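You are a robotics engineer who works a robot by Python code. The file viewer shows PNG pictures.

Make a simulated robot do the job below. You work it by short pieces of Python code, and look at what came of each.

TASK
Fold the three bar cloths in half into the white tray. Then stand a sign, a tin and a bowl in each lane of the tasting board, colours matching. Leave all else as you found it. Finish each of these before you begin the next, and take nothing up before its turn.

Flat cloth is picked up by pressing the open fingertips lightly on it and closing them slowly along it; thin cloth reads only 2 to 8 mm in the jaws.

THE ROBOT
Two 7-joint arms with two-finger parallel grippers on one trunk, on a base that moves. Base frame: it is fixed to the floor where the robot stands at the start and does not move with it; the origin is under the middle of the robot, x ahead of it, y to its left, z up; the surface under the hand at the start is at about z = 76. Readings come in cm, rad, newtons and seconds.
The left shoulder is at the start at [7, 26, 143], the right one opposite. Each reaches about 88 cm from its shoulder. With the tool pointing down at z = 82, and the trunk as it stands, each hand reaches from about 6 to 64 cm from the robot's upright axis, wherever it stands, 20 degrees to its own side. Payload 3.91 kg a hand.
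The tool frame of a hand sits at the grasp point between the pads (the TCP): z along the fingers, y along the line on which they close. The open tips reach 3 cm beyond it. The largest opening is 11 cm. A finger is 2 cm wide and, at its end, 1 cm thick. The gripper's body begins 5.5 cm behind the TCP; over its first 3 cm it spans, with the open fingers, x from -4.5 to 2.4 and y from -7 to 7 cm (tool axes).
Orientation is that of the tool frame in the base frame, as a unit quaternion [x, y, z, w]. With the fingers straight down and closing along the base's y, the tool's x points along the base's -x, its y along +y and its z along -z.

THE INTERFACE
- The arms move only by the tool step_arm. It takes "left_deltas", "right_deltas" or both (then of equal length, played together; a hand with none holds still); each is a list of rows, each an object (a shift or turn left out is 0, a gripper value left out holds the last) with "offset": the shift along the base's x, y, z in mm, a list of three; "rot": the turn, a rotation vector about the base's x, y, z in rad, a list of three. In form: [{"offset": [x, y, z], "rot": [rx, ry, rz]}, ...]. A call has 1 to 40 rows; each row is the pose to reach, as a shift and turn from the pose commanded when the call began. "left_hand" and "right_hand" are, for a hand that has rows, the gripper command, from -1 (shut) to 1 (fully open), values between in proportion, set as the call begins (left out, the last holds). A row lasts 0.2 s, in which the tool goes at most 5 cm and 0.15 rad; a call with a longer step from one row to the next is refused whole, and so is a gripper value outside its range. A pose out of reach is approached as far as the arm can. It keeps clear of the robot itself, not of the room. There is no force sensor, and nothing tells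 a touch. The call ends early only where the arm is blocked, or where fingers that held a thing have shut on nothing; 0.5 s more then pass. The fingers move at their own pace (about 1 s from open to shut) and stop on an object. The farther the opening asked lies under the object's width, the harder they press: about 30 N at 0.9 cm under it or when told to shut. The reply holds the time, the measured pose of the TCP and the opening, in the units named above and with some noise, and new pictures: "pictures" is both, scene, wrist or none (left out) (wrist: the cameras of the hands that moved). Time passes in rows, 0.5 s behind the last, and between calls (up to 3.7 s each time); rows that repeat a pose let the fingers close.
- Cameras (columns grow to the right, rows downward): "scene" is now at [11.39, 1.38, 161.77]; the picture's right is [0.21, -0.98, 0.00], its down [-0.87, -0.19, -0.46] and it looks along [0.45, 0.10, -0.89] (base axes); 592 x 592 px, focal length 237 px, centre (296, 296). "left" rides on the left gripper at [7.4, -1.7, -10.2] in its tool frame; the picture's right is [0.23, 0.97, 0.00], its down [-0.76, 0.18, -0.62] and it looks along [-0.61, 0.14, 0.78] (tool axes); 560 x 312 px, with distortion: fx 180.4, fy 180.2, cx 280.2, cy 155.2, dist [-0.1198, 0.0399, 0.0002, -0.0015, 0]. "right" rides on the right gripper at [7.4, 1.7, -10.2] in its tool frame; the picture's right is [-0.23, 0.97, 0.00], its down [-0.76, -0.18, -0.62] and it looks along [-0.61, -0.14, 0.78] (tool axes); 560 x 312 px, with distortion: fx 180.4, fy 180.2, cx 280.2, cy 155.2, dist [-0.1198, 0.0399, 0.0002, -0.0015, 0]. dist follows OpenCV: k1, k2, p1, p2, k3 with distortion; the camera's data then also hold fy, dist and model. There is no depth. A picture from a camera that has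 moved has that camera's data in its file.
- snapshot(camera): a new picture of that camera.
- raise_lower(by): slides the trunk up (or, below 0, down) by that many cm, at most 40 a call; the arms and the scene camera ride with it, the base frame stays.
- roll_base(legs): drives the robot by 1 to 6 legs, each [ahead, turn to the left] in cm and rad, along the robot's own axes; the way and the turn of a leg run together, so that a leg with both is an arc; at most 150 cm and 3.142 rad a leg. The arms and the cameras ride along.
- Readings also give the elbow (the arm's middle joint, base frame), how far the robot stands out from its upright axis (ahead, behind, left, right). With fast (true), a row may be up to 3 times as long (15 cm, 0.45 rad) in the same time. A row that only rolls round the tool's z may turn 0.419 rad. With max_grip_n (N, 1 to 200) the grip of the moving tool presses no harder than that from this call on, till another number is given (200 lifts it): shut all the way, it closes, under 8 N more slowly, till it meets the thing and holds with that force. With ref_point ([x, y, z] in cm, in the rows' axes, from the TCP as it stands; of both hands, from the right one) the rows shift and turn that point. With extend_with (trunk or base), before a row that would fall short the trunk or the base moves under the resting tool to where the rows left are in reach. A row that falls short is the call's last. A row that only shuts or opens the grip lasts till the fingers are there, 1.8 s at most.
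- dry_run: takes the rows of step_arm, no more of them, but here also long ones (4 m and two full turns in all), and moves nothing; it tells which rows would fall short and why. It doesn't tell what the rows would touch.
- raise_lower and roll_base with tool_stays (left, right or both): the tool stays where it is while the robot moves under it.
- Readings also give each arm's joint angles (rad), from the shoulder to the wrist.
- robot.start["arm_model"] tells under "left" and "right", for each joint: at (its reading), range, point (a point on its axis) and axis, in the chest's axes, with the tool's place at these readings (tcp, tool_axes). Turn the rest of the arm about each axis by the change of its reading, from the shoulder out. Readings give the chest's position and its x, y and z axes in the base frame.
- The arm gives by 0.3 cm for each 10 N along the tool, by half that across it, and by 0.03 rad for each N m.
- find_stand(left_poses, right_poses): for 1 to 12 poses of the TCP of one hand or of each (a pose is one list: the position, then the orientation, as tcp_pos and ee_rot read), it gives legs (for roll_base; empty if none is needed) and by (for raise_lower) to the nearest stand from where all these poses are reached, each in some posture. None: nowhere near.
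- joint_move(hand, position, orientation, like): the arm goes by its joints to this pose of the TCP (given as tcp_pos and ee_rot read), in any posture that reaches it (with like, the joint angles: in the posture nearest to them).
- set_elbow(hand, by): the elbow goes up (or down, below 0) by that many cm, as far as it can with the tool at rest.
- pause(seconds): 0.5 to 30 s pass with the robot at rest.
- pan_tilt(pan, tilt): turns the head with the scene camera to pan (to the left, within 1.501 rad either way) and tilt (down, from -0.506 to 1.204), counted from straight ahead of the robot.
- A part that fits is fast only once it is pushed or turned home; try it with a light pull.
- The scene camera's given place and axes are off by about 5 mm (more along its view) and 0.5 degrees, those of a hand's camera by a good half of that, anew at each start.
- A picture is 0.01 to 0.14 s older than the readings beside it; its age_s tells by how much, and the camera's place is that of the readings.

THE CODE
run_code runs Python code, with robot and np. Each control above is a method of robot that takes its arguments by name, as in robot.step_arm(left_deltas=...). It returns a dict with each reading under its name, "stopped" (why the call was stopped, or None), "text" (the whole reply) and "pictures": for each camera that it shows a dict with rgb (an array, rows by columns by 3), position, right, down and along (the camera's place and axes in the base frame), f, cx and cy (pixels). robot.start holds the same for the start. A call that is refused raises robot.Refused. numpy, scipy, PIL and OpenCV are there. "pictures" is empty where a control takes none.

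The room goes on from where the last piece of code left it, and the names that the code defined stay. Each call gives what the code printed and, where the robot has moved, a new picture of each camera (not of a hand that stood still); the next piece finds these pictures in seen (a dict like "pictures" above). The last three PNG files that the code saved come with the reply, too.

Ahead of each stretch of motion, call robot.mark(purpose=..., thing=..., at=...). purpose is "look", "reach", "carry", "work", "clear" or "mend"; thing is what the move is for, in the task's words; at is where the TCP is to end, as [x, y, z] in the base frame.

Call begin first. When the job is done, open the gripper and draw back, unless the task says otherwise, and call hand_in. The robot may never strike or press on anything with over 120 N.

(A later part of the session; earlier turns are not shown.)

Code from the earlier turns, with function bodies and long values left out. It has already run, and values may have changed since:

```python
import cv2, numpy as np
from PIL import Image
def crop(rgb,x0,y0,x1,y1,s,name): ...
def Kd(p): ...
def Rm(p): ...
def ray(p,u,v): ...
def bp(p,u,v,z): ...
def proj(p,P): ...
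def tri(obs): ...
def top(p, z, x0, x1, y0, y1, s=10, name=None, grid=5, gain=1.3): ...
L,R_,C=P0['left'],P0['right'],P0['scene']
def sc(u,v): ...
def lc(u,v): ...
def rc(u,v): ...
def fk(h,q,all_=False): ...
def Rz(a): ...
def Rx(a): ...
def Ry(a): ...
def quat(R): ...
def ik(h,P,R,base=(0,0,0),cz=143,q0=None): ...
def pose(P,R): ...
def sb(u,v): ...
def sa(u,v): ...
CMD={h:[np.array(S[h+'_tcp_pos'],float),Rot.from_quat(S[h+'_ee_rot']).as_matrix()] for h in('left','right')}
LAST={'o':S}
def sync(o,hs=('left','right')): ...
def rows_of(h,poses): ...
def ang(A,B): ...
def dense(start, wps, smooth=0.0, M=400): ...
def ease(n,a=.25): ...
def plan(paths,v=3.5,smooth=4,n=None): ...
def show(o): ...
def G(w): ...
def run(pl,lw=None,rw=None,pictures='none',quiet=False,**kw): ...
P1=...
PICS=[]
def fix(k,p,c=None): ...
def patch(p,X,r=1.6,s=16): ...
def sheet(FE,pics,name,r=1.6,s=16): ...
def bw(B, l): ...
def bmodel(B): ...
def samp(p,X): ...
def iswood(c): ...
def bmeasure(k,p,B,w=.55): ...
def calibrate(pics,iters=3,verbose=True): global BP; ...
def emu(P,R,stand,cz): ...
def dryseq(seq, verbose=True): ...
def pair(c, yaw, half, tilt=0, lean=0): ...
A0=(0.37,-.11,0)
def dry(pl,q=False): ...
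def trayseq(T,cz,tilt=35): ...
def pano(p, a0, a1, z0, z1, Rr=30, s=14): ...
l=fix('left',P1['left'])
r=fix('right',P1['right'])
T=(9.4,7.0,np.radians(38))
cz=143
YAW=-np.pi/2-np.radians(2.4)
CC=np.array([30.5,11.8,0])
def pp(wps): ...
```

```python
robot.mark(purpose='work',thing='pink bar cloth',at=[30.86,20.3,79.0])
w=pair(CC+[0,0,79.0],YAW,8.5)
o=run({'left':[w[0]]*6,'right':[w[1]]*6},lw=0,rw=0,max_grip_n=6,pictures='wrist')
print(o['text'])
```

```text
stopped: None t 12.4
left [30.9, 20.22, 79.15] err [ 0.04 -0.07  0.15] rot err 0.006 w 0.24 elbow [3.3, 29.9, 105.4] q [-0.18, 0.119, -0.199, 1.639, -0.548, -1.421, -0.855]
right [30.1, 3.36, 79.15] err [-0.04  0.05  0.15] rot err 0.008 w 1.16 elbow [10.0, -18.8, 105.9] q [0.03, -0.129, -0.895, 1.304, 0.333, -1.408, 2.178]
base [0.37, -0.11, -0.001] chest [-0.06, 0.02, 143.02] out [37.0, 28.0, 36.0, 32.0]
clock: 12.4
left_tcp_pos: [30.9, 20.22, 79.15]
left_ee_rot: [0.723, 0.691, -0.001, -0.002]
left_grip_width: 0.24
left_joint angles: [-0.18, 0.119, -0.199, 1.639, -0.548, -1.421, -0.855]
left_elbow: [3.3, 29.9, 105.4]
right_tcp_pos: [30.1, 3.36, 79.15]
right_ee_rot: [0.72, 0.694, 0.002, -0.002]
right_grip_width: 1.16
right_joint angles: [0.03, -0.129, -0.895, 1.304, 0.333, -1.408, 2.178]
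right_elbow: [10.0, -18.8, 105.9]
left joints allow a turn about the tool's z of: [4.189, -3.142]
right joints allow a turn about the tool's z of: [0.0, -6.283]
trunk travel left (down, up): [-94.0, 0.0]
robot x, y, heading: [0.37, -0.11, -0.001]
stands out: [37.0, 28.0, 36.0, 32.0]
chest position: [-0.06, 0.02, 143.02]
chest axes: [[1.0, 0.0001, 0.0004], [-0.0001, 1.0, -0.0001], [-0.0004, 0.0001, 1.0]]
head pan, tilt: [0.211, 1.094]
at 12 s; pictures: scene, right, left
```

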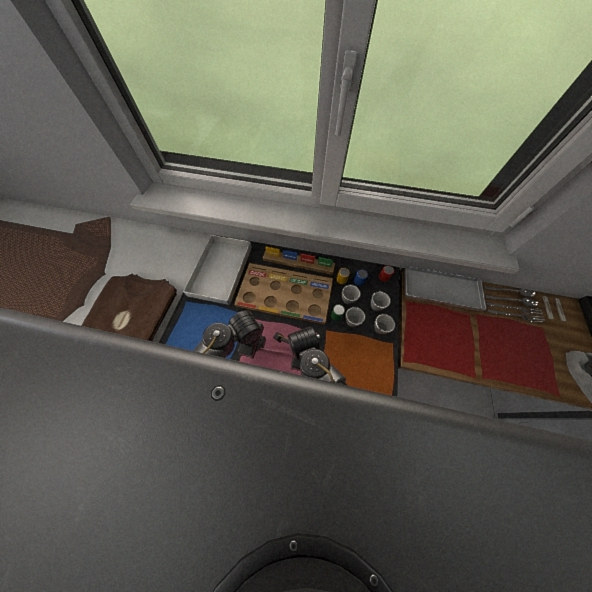

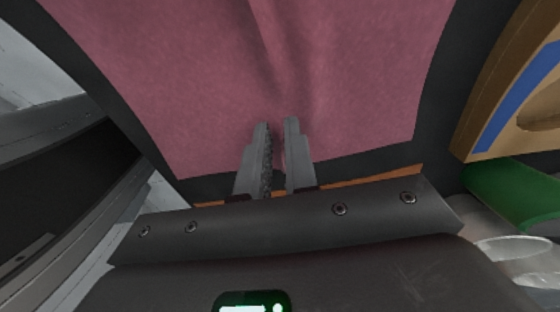

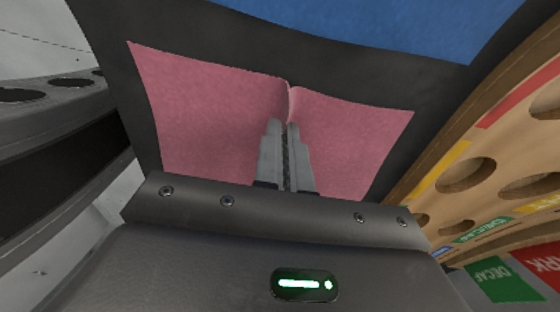

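```python
Pa=o['pictures']
o=run({'left':[w[0]]*3,'right':[w[1]]*3},lw=0,rw=0,max_grip_n=25,pictures='wrist')
Pb=o['pictures']
def tops(PP,z,box,s,name,ks=('left','right')):
    Image.fromarray(np.hstack([top(fix(k,PP[k]),z,*box,s,grid=5) for k in ks])).save(name)
tops(Pb,76.15,(14,48,-5,30),20,'a.png')
crop(Pb['right']['rgb'],160,0,400,220,5,'b.png')
crop(Pb['left']['rgb'],180,40,400,220,5,'c.png')
```

```text
stopped: None t 13.3
left [30.9, 20.23, 79.15] err [ 0.04 -0.06  0.15] rot err 0.004 w 0.22 elbow [3.2, 29.9, 105.4] q [-0.182, 0.119, -0.195, 1.639, -0.55, -1.417, -0.857]
right [30.15, 3.4, 79.18] err [0.01 0.09 0.18] rot err 0.008 w 0.66 elbow [10.1, -18.8, 105.9] q [0.031, -0.127, -0.904, 1.302, 0.34, -1.407, 2.183]
base [0.37, -0.11, -0.001] chest [-0.05, -0.01, 143.02] out [37.0, 28.0, 36.0, 32.0]
at 13 s; pictures: scene, right, a.png, b.png, c.png
```

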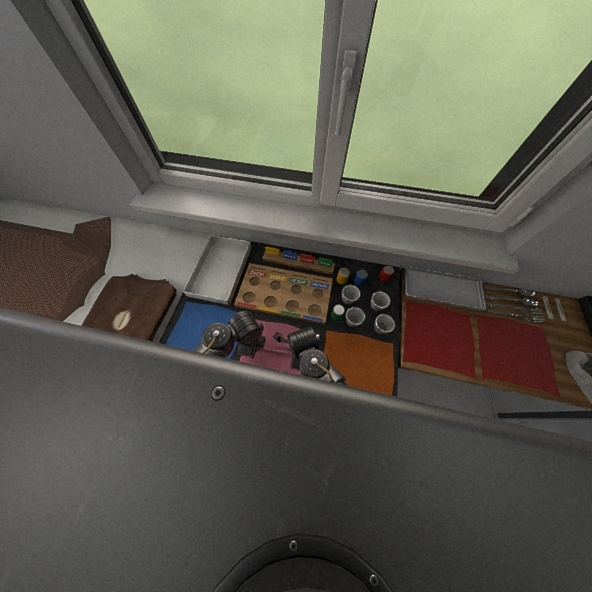

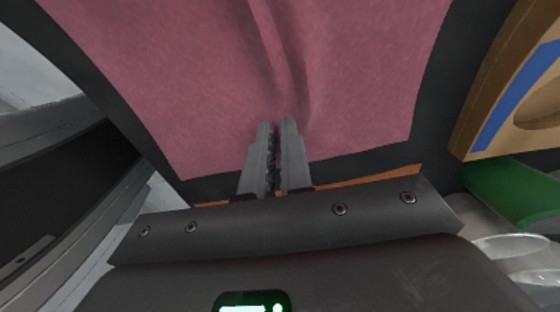

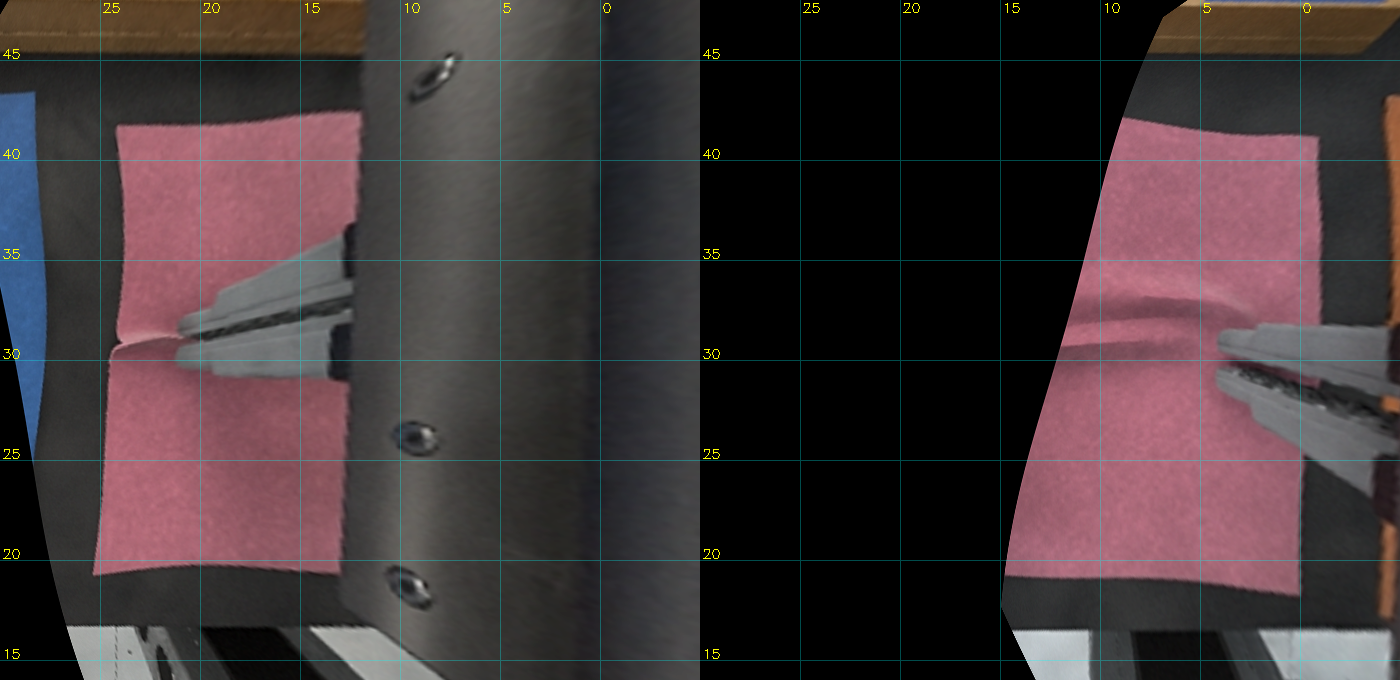

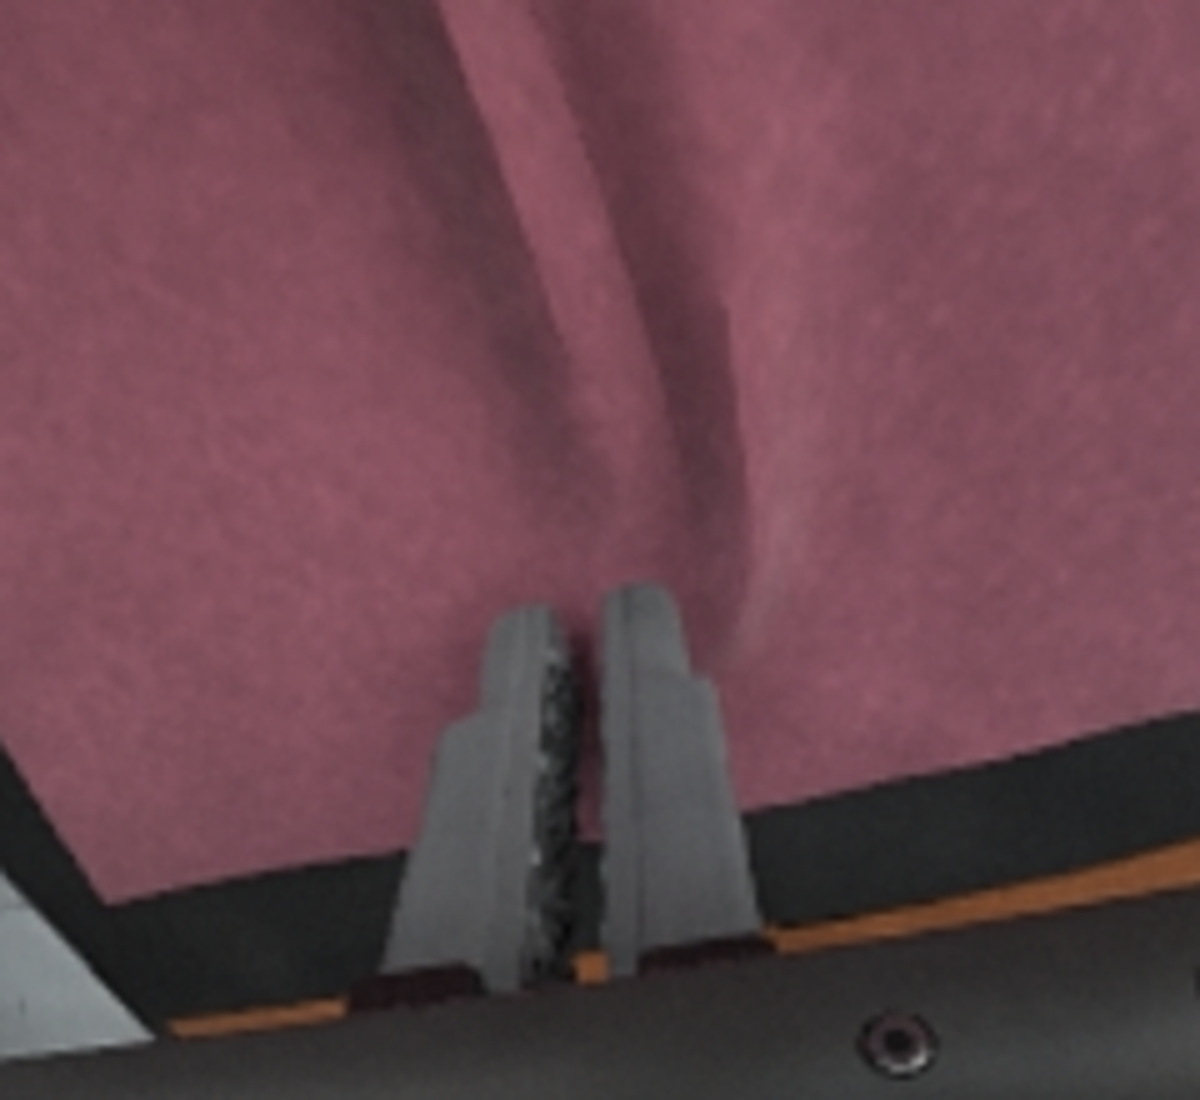

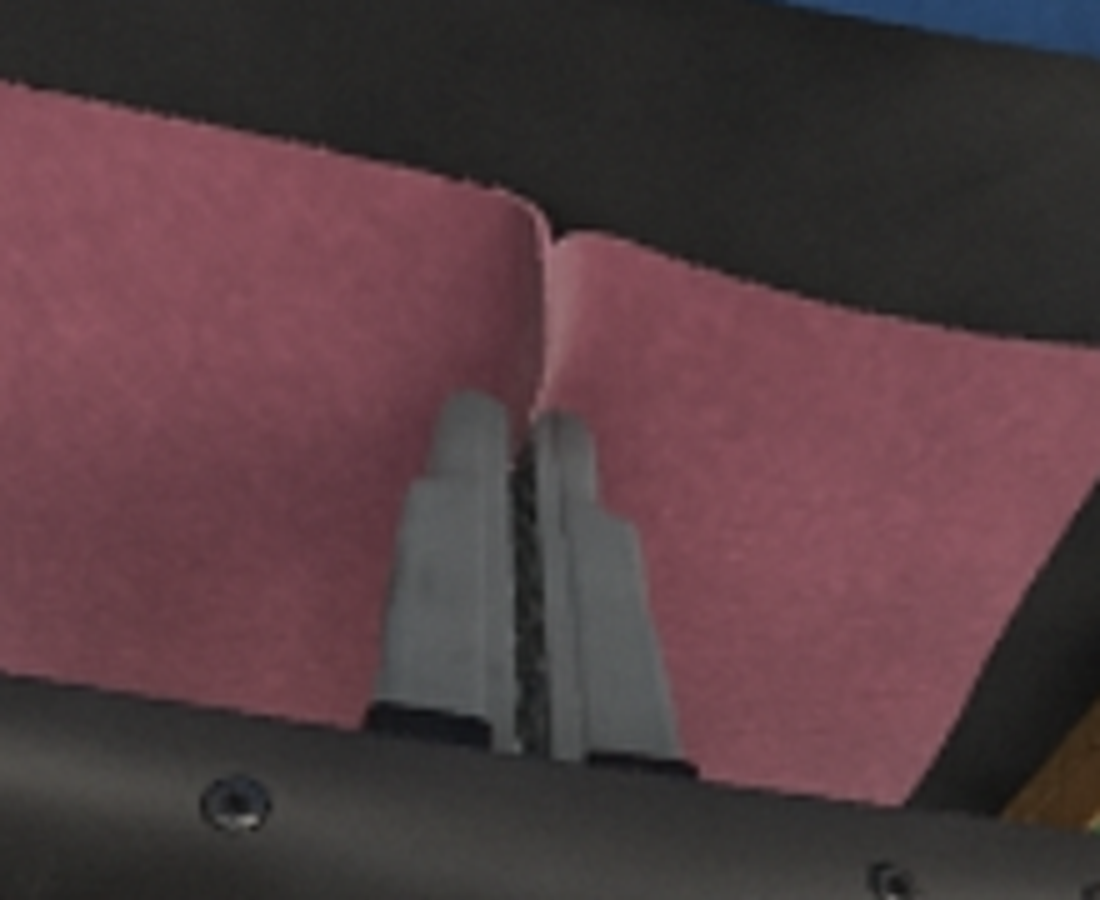

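```python
robot.mark(purpose='work',thing='pink bar cloth',at=[30.86,20.3,83])
o=run(plan(pp([pair(CC+[0,0,83],YAW,8.5)]),n=5,smooth=0),pictures='wrist')
Pb=o['pictures']
crop(Pb['right']['rgb'],140,0,440,220,4,'b.png')
crop(Pb['left']['rgb'],140,20,440,220,4,'c.png')
```

```text
stopped: None t 14.6
left [30.86, 20.24, 83.03] err [ 0.   -0.05  0.03] rot err 0.004 w 0.22 elbow [1.8, 26.4, 105.4] q [-0.22, 0.016, -0.054, 1.782, -0.628, -1.562, -0.932]
right [30.08, 3.38, 83.03] err [-0.06  0.07  0.03] rot err 0.002 w 0.2 elbow [10.7, -20.1, 105.7] q [0.051, -0.089, -0.972, 1.45, 0.393, -1.552, 2.192]
base [0.37, -0.11, -0.001] chest [0.0, -0.01, 143.01] out [36.0, 28.0, 32.0, 32.0]
at 15 s; pictures: scene, right, left, b.png, c.png
```

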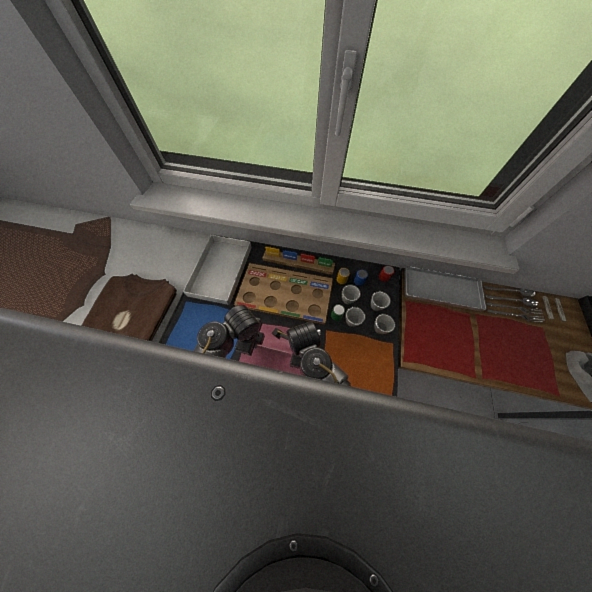

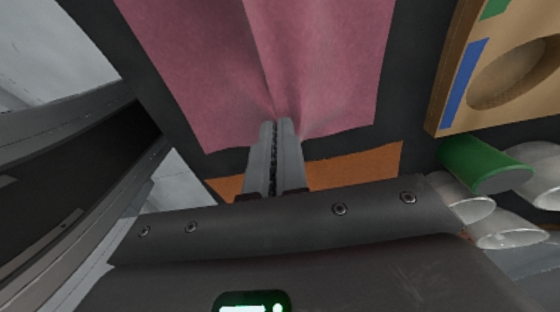

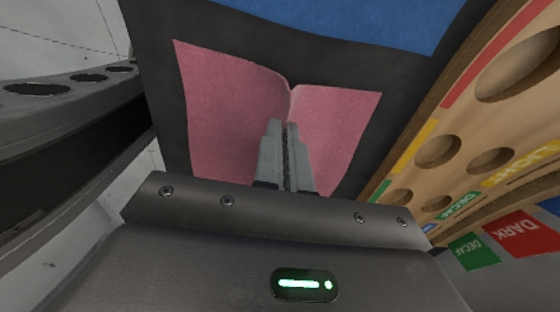

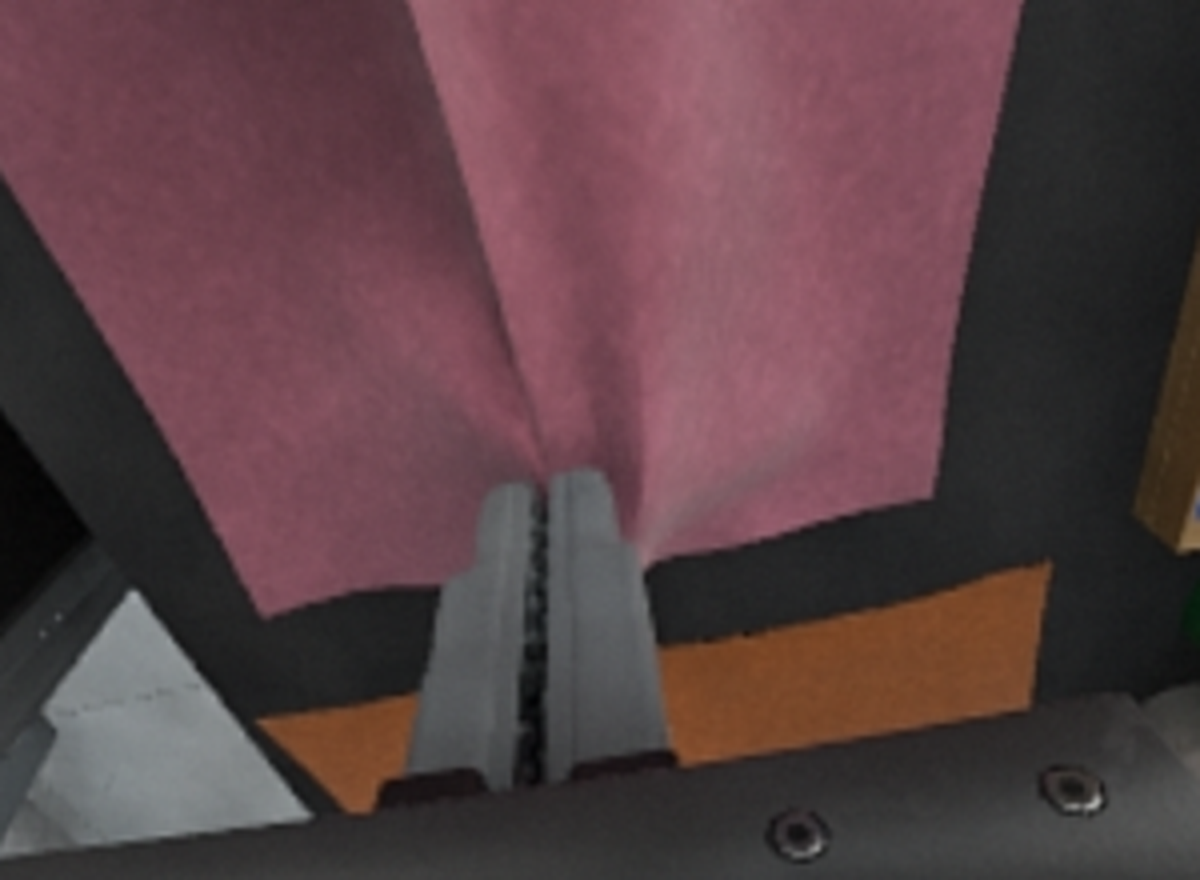

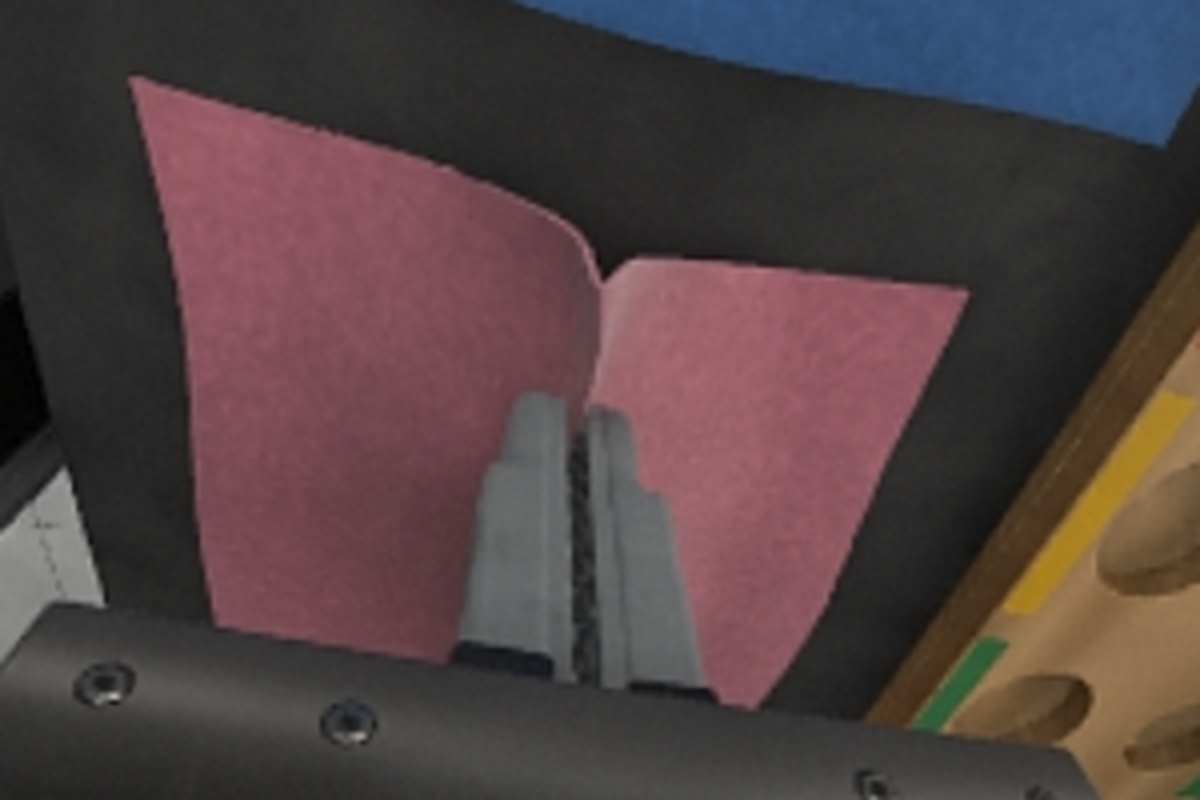

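```python
def tp(tip,yaw,tilt=0,lean=0,half=8.5):
    R=pair([0,0,0],yaw,half,tilt,lean)[0][1]
    return pair(np.array(tip,float)-3*R[:,2],yaw,half,tilt,lean)
pl=plan(pp([tp(CC+[0,0,88],YAW,12),tp(CC+[5,0,93.5],YAW,25)]),v=2.6,smooth=5)
o=dry(pl)
assert 'every row' in o['text']
robot.mark(purpose='work',thing='pink bar cloth',at=pl['left'][-1][0].round(1).tolist())
o=run(pl,pictures='wrist')
assert not o['stopped'] and o['left_grip_width']>.1 and o['right_grip_width']>.1
Pb=o['pictures']
crop(Pb['right']['rgb'],140,0,440,220,3,'b.png')
crop(Pb['left']['rgb'],140,0,440,220,3,'c.png')
```

```text
every row is in reach
stopped: None t 16.7
left [34.56, 20.27, 96.32] err [-0.03 -0.08  0.1 ] rot err 0.005 w 0.22 elbow [-0.3, 31.3, 106.1] q [-0.278, 0.15, -0.14, 2.248, -0.682, -1.503, -0.728]
right [33.85, 3.33, 96.25] err [-0.03 -0.03  0.03] rot err 0.007 w 0.2 elbow [26.7, -26.7, 110.6] q [0.553, 0.099, -1.669, 1.871, 0.51, -1.799, 2.777]
base [0.37, -0.11, -0.001] chest [0.0, -0.01, 143.02] out [37.0, 28.0, 37.0, 33.0]
at 17 s; pictures: scene, right, left, b.png, c.png
```

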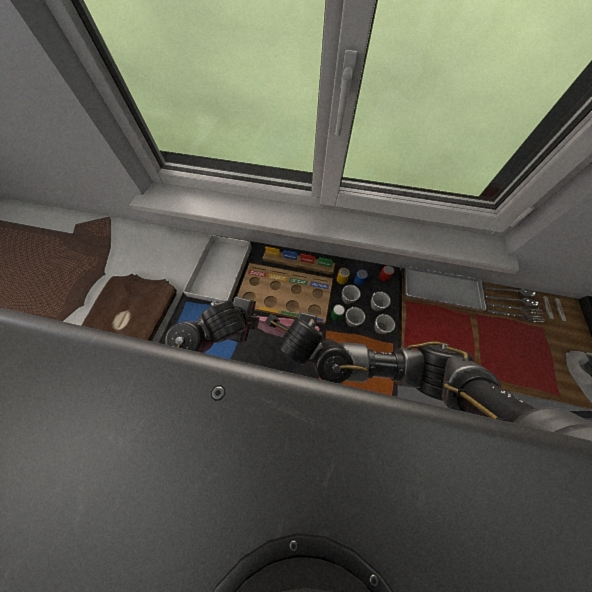

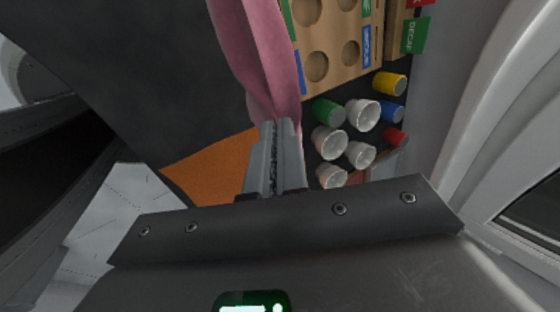

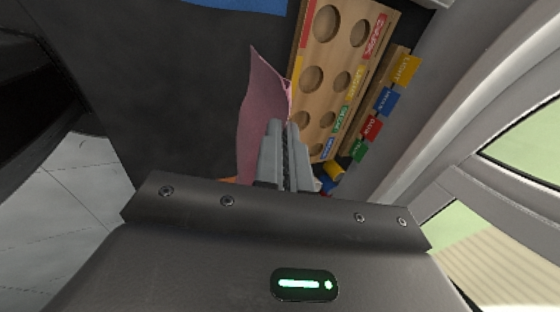

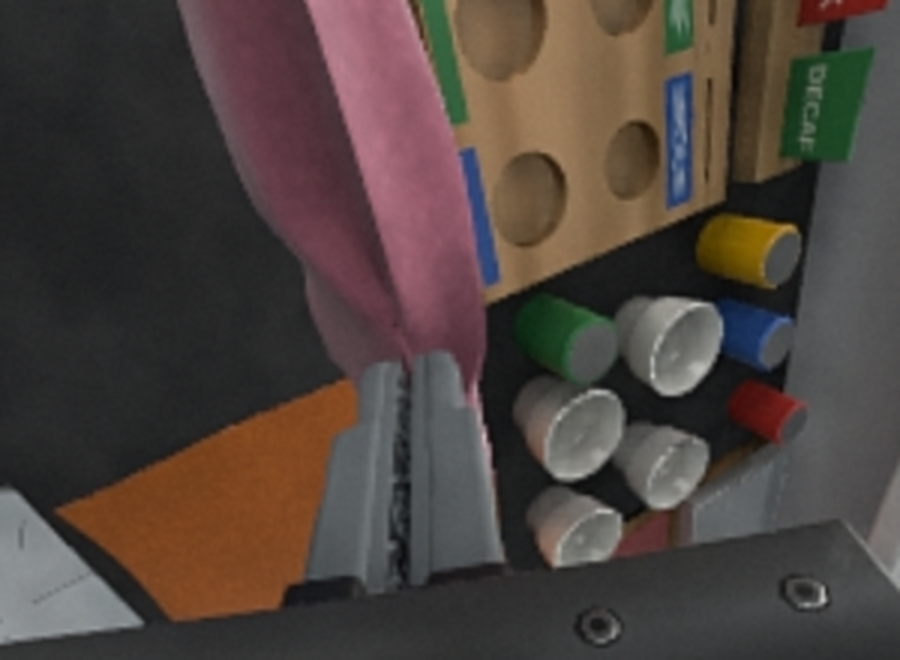

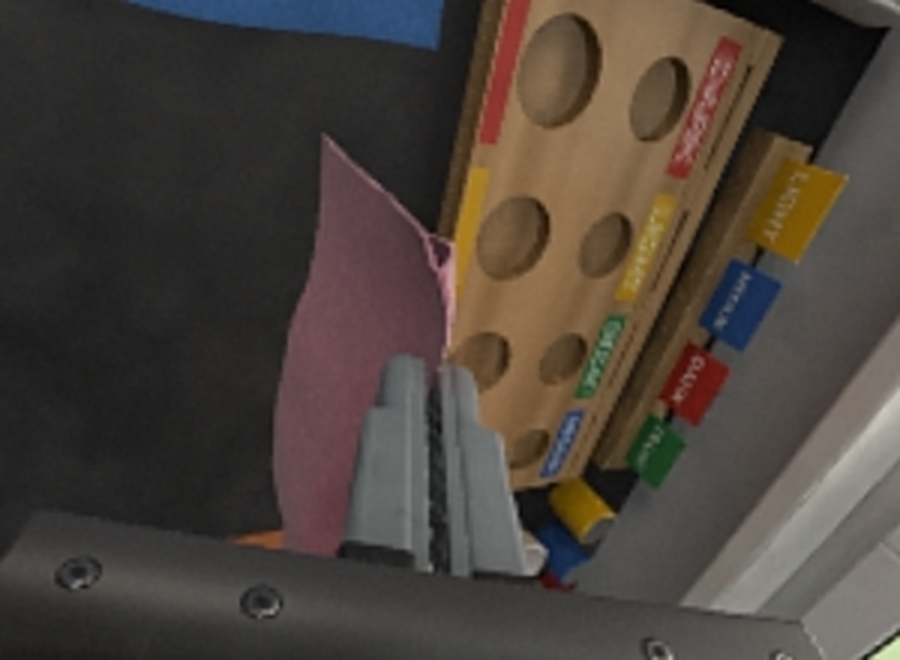

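```python
PICS+= [('left',Pb['left']),('right',Pb['right'])]
def ride(o):
    a=LAST['o']; b0=a['robot x, y, heading']; b1=o['robot x, y, heading']; A=Rz(b1[2]-b0[2]); dz=o['chest position'][2]-a['chest position'][2]
    for h in CMD:
        CMD[h]=[A@(CMD[h][0]-[b0[0],b0[1],0])+[b1[0],b1[1],dz],A@CMD[h][1]]
    LAST['o']=o; show(o)
robot.mark(purpose='carry',thing='pink bar cloth',at=[23.8,44.1,96.2])
o=robot.roll_base(legs=[[0,np.radians(38)],[11.4,0]]); ride(o)
```

```text
stopped: None t 20.6
left [23.93, 44.01, 96.27] err [0.45 0.25 0.05] rot err 0.002 w 0.22 elbow [-10.4, 32.1, 106.2] q [-0.271, 0.166, -0.155, 2.244, -0.688, -1.504, -0.693]
right [33.65, 30.22, 96.23] err [0.36 0.35 0.01] rot err 0.003 w 0.2 elbow [46.4, 2.3, 110.6] q [0.557, 0.094, -1.676, 1.864, 0.508, -1.803, 2.784]
base [8.88, 6.66, 0.656] chest [8.85, 6.83, 143.02] out [37.0, 28.0, 38.0, 33.0]
at 21 s; pictures: scene, right, left
```

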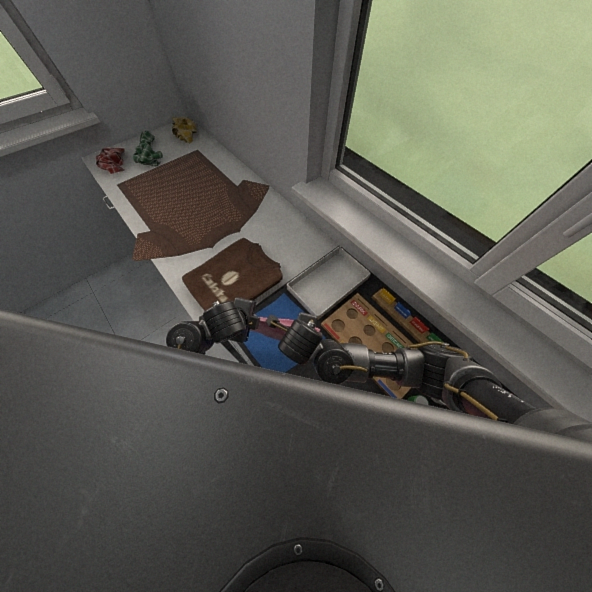

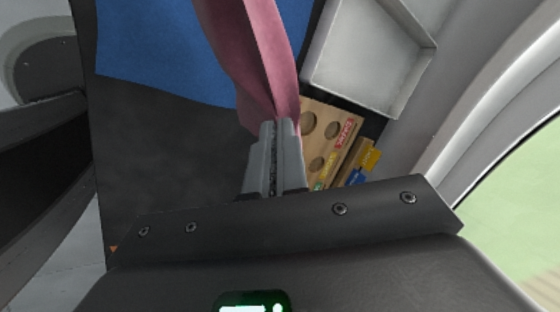

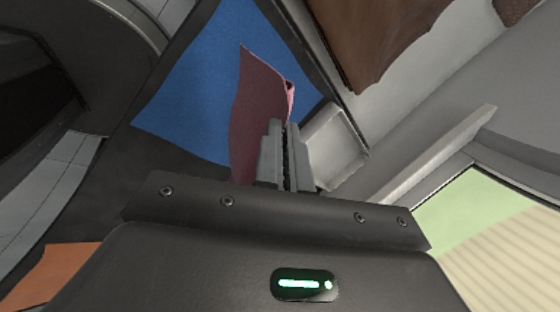

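```python
sync(o)
def ride(o):
    LAST['o']=o; sync(o); show(o)
def stand_now():
    o=LAST['o']; ax=o['chest axes'][0]; return (o['chest position'][0],o['chest position'][1],np.arctan2(ax[1],ax[0]))
def emu(P,R,stand,cz):
    o=LAST['o']; b=stand_now(); A=Rz(b[2]-stand[2])
    return A@(np.array(P,float)-[stand[0],stand[1],0])+[b[0],b[1],o['chest position'][2]-cz],A@R
P2=dict(seen)
a=top(fix('scene',P2['scene']),79.8,42,80,28,60,18,grid=2); b=top(fix('right',P2['right']),79.8,42,80,28,60,18,grid=2)
Image.fromarray(np.hstack([a,b])).save('a.png')
a=top(fix('scene',P2['scene']),76.15,14,48,24,58,18); b=top(fix('right',P2['right']),76.15,14,48,24,58,18); c=top(fix('left',P2['left']),76.15,14,48,24,58,18)
Image.fromarray(np.hstack([a,b,c])).save('b.png')
crop(P2['left']['rgb'],340,80,520,230,6,'c.png')
T=stand_now(); print(T)
carry=[tp([44,47,93.5],-.45,28,8),tp([59.5,50.5,92],0,30,15)]
for cz in (143,140,138):
    seq=[(T,143,*w) for w in carry[:1]]+[(T,cz,*w) for w in [carry[1],tp([59.5,50.5,88],0,30,15),tp([59.5,46,83],0,33,15),tp([59.5,40,77.3],0,35,15),tp([58,36,85],0,35,15)]]
    dryseq(seq)
```

```text
(8.85, 6.83, np.float64(0.6558419632424123))
    every row is in reach
    every row is in reach
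    every row is in reach
at 24 s; pictures: scene, a.png, b.png, c.png
```

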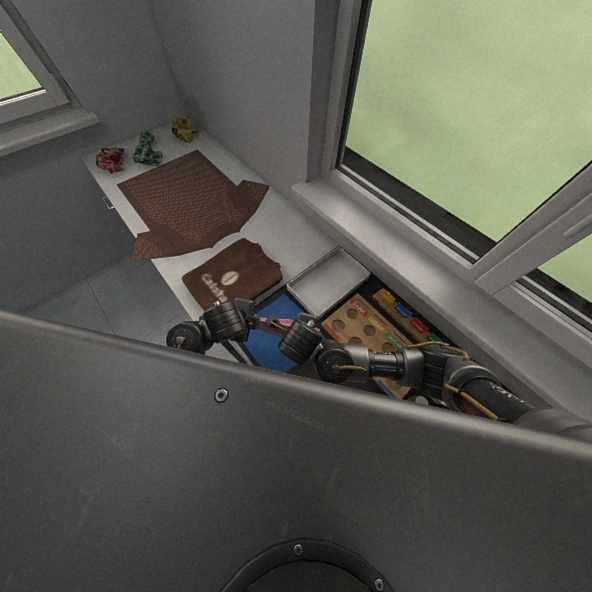

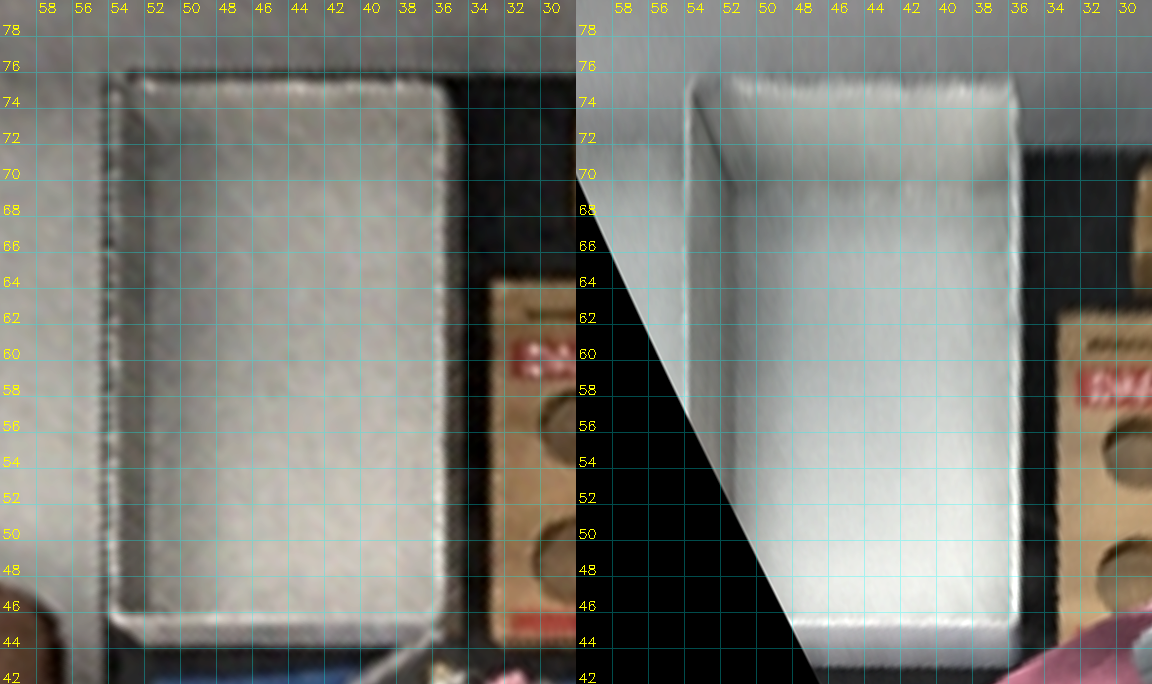

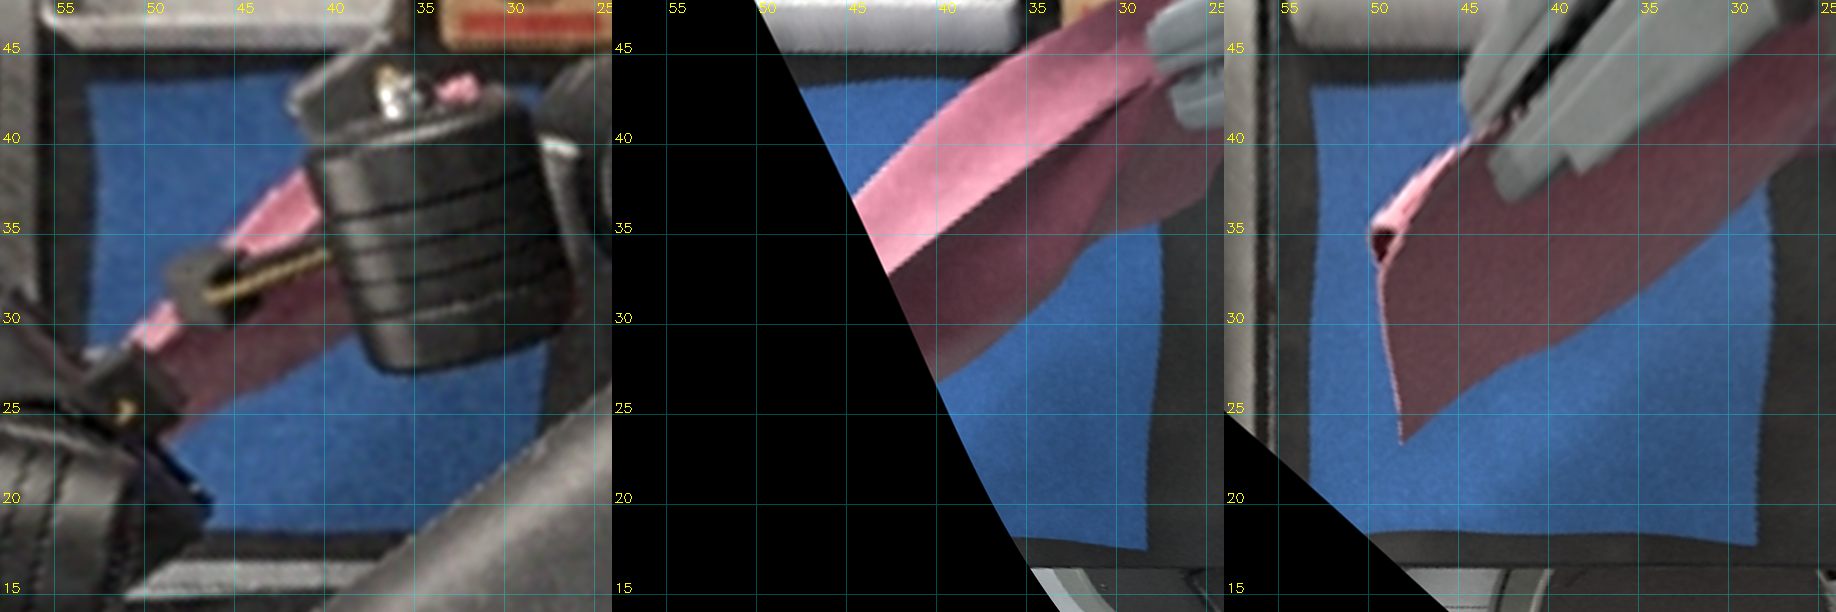

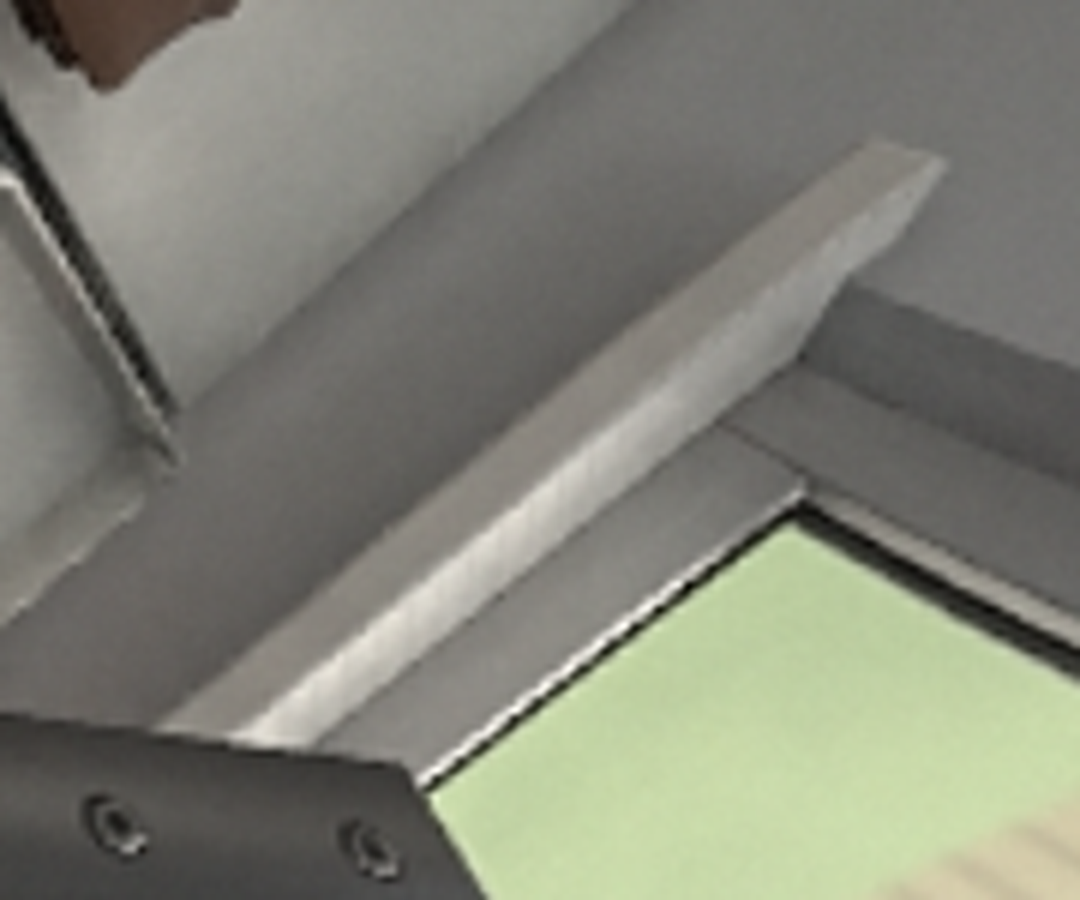

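```python
l=fix('left',P2['left']); s=fix('scene',P2['scene'])
print('sill top corner',tri([(l,340+912/6-.5,80+151/6-.5),(fix('scene',C),652/5-.5,180+122/5-.5),(s,292,186)]))
pl=plan(pp([tp([45,45,93.5],-.42,28,8),tp([59.7,49.5,92.5],0,30,15)]),v=3.2,smooth=6)
o=dry(pl); assert 'every row' in o['text']
robot.mark(purpose='carry',thing='pink bar cloth',at=pl['left'][-1][0].round(1).tolist())
o=run(pl,pictures='both')
P3=o['pictures']
crop(P3['right']['rgb'],120,0,440,220,3,'b.png')
crop(P3['left']['rgb'],120,0,440,220,3,'c.png')
crop(P3['scene']['rgb'],260,210,420,350,6,'a.png')
```

```text
sill top corner (array([74.88028548, 85.22586886, 91.63513321]), [array([ 1.4, -0.4]), array([ 0.8, -0. ]), array([-0.2,  0.1])])
    every row is in reach
stopped: None t 27.2
left [50.66, 48.11, 95.05] err [0.24 0.06 0.04] rot err 0.005 w 0.22 elbow [16.3, 47.9, 113.5] q [0.635, 0.122, -1.028, 1.358, -0.339, -1.489, 0.559]
right [67.37, 48.11, 95.0] err [-0.05  0.06 -0.01] rot err 0.008 w 0.2 elbow [48.7, 12.3, 117.8] q [0.757, -0.126, -0.438, 0.719, -0.293, -0.852, 1.475]
base [8.88, 6.66, 0.656] chest [8.99, 6.92, 143.0] out [74.0, 28.0, 36.0, 32.0]
at 27 s; pictures: scene, right, left, b.png, c.png, a.png
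```

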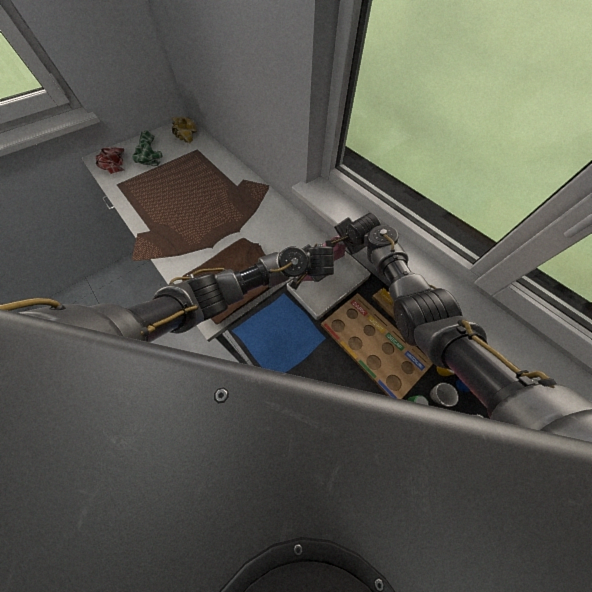

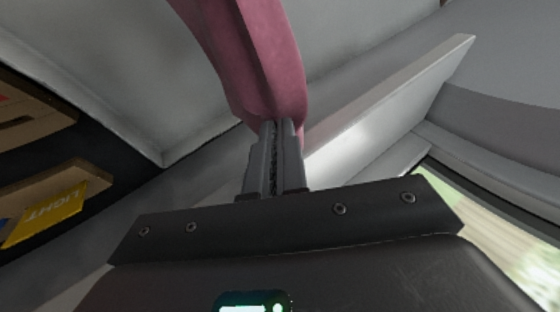

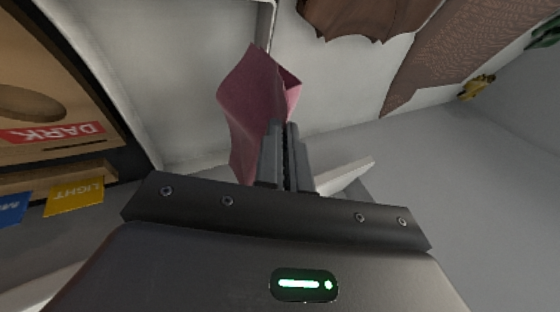

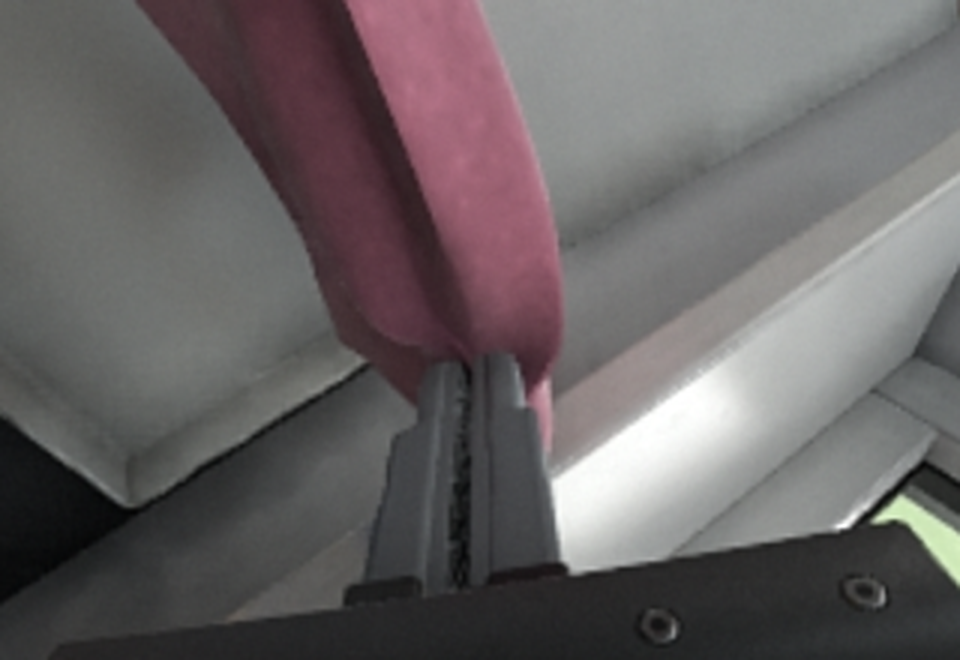

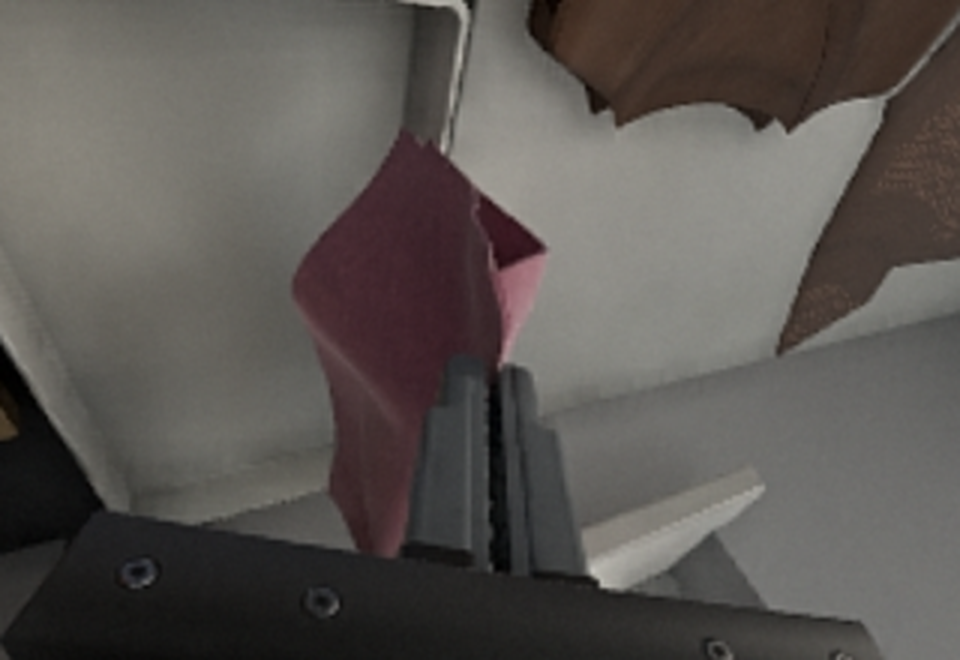

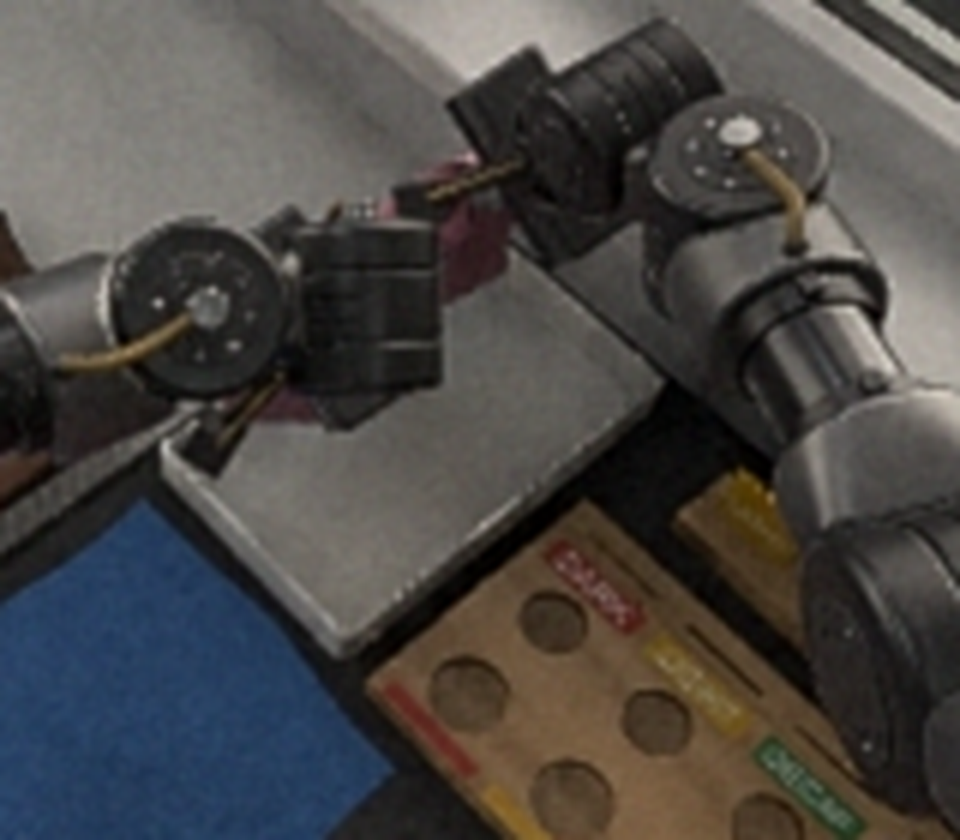

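```python
l3=fix('left',P3['left']); r3=fix('right',P3['right']); s3=fix('scene',P3['scene'])
crop(P3['right']['rgb'],420,10,500,90,10,'a.png')
print('sill',tri([(l3,120+752/3-.5,467/3-.5),(r3,457,33.5),(l,340+878/6-.5,80+140/6-.5)]))
print('sill back top',tri([(l3,120+765/3-.5,486/3-.5),(r3,475.5,35.5),(l,340+947/6-.5,80+163/6-.5)]))
for nm,(u,v) in {'corner':(405,130),'corner2':(430,140),'wave':(292,290),'far':(330,490)}.items():
    print(nm,[np.round(bp(l3,120+u/3-.5,v/3-.5,z),1) for z in(81,82,83)])
print('right far',[np.round(bp(r3,120+337/3-.5,340/3-.5,z),1) for z in(81,82,83)])
for cz in (143,140,138):
  for ln in (3,6):
    seq=[(T,143,*tp([59.7,49.5,92.5],0,30,15))]+[(T,cz,*w) for w in [tp([59.7,50,89],0,30,ln),tp([59.7,46,83],0,33,ln),tp([59.7,40,77.3],0,35,ln),tp([58,36,85],0,35,ln)]]
    print(cz,ln,end='');dryseq(seq)
```

```text
sill (array([73.22129269, 84.0308458 , 90.74247331]), [array([-0.5,  0.1]), array([ 0.9, -0.5]), array([ 0.1, -0.2])])
sill back top (array([73.31255982, 84.01187705, 92.93596744]), [array([0.1, 0.3]), array([ 0.1, -0.2]), array([-0.4, -0.2])])
corner [array([49.5, 51.6, 81. ]), array([49. , 51.2, 82. ]), array([48.6, 50.7, 83. ])]
corner2 [array([49.9, 52.7, 81. ]), array([49.4, 52.2, 82. ]), array([48.9, 51.7, 83. ])]
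wave [array([56.4, 47. , 81. ]), array([55.6, 46.8, 82. ]), array([54.8, 46.6, 83. ])]
far [array([73.7, 48.7, 81. ]), array([72.1, 48.4, 82. ]), array([70.4, 48.1, 83. ])]
right far [array([72.3, 47.9, 81. ]), array([71.6, 47.8, 82. ]), array([70.9, 47.7, 83. ])]
143 3    left hand would fall short: row 4, 5 (row 4: the arm would meet the robot's body; short by 4.9 cm and 0.017 rad | right hand would fall short: row 2, 3, 4 (row 2: the arm is stretched; short by 1.2 cm and 0.07 rad
143 6    left hand would fall short: row 4, 5 (row 4: the arm would meet the robot's body; short by 3.4 cm and 0.017 rad | right hand would fall short: row 2, 3, 4 (row 2: the arm is stretched; short by 0.8 cm and 0.035 rad
140 3    left hand would fall short: row 4 (row 4: the arm would meet the robot's body; short by 2.1 cm and 0.0 rad
140 6    left hand would fall short: row 4 (row 4: the arm would meet the robot's body; short by 0.8 cm and 0.0 rad
138 3    left hand would fall short: row 4 (row 4: the arm would meet the robot's body; short by 0.5 cm and 0.0 rad
138 6    every row is in reach
at 30 s; pictures: scene, a.png
```

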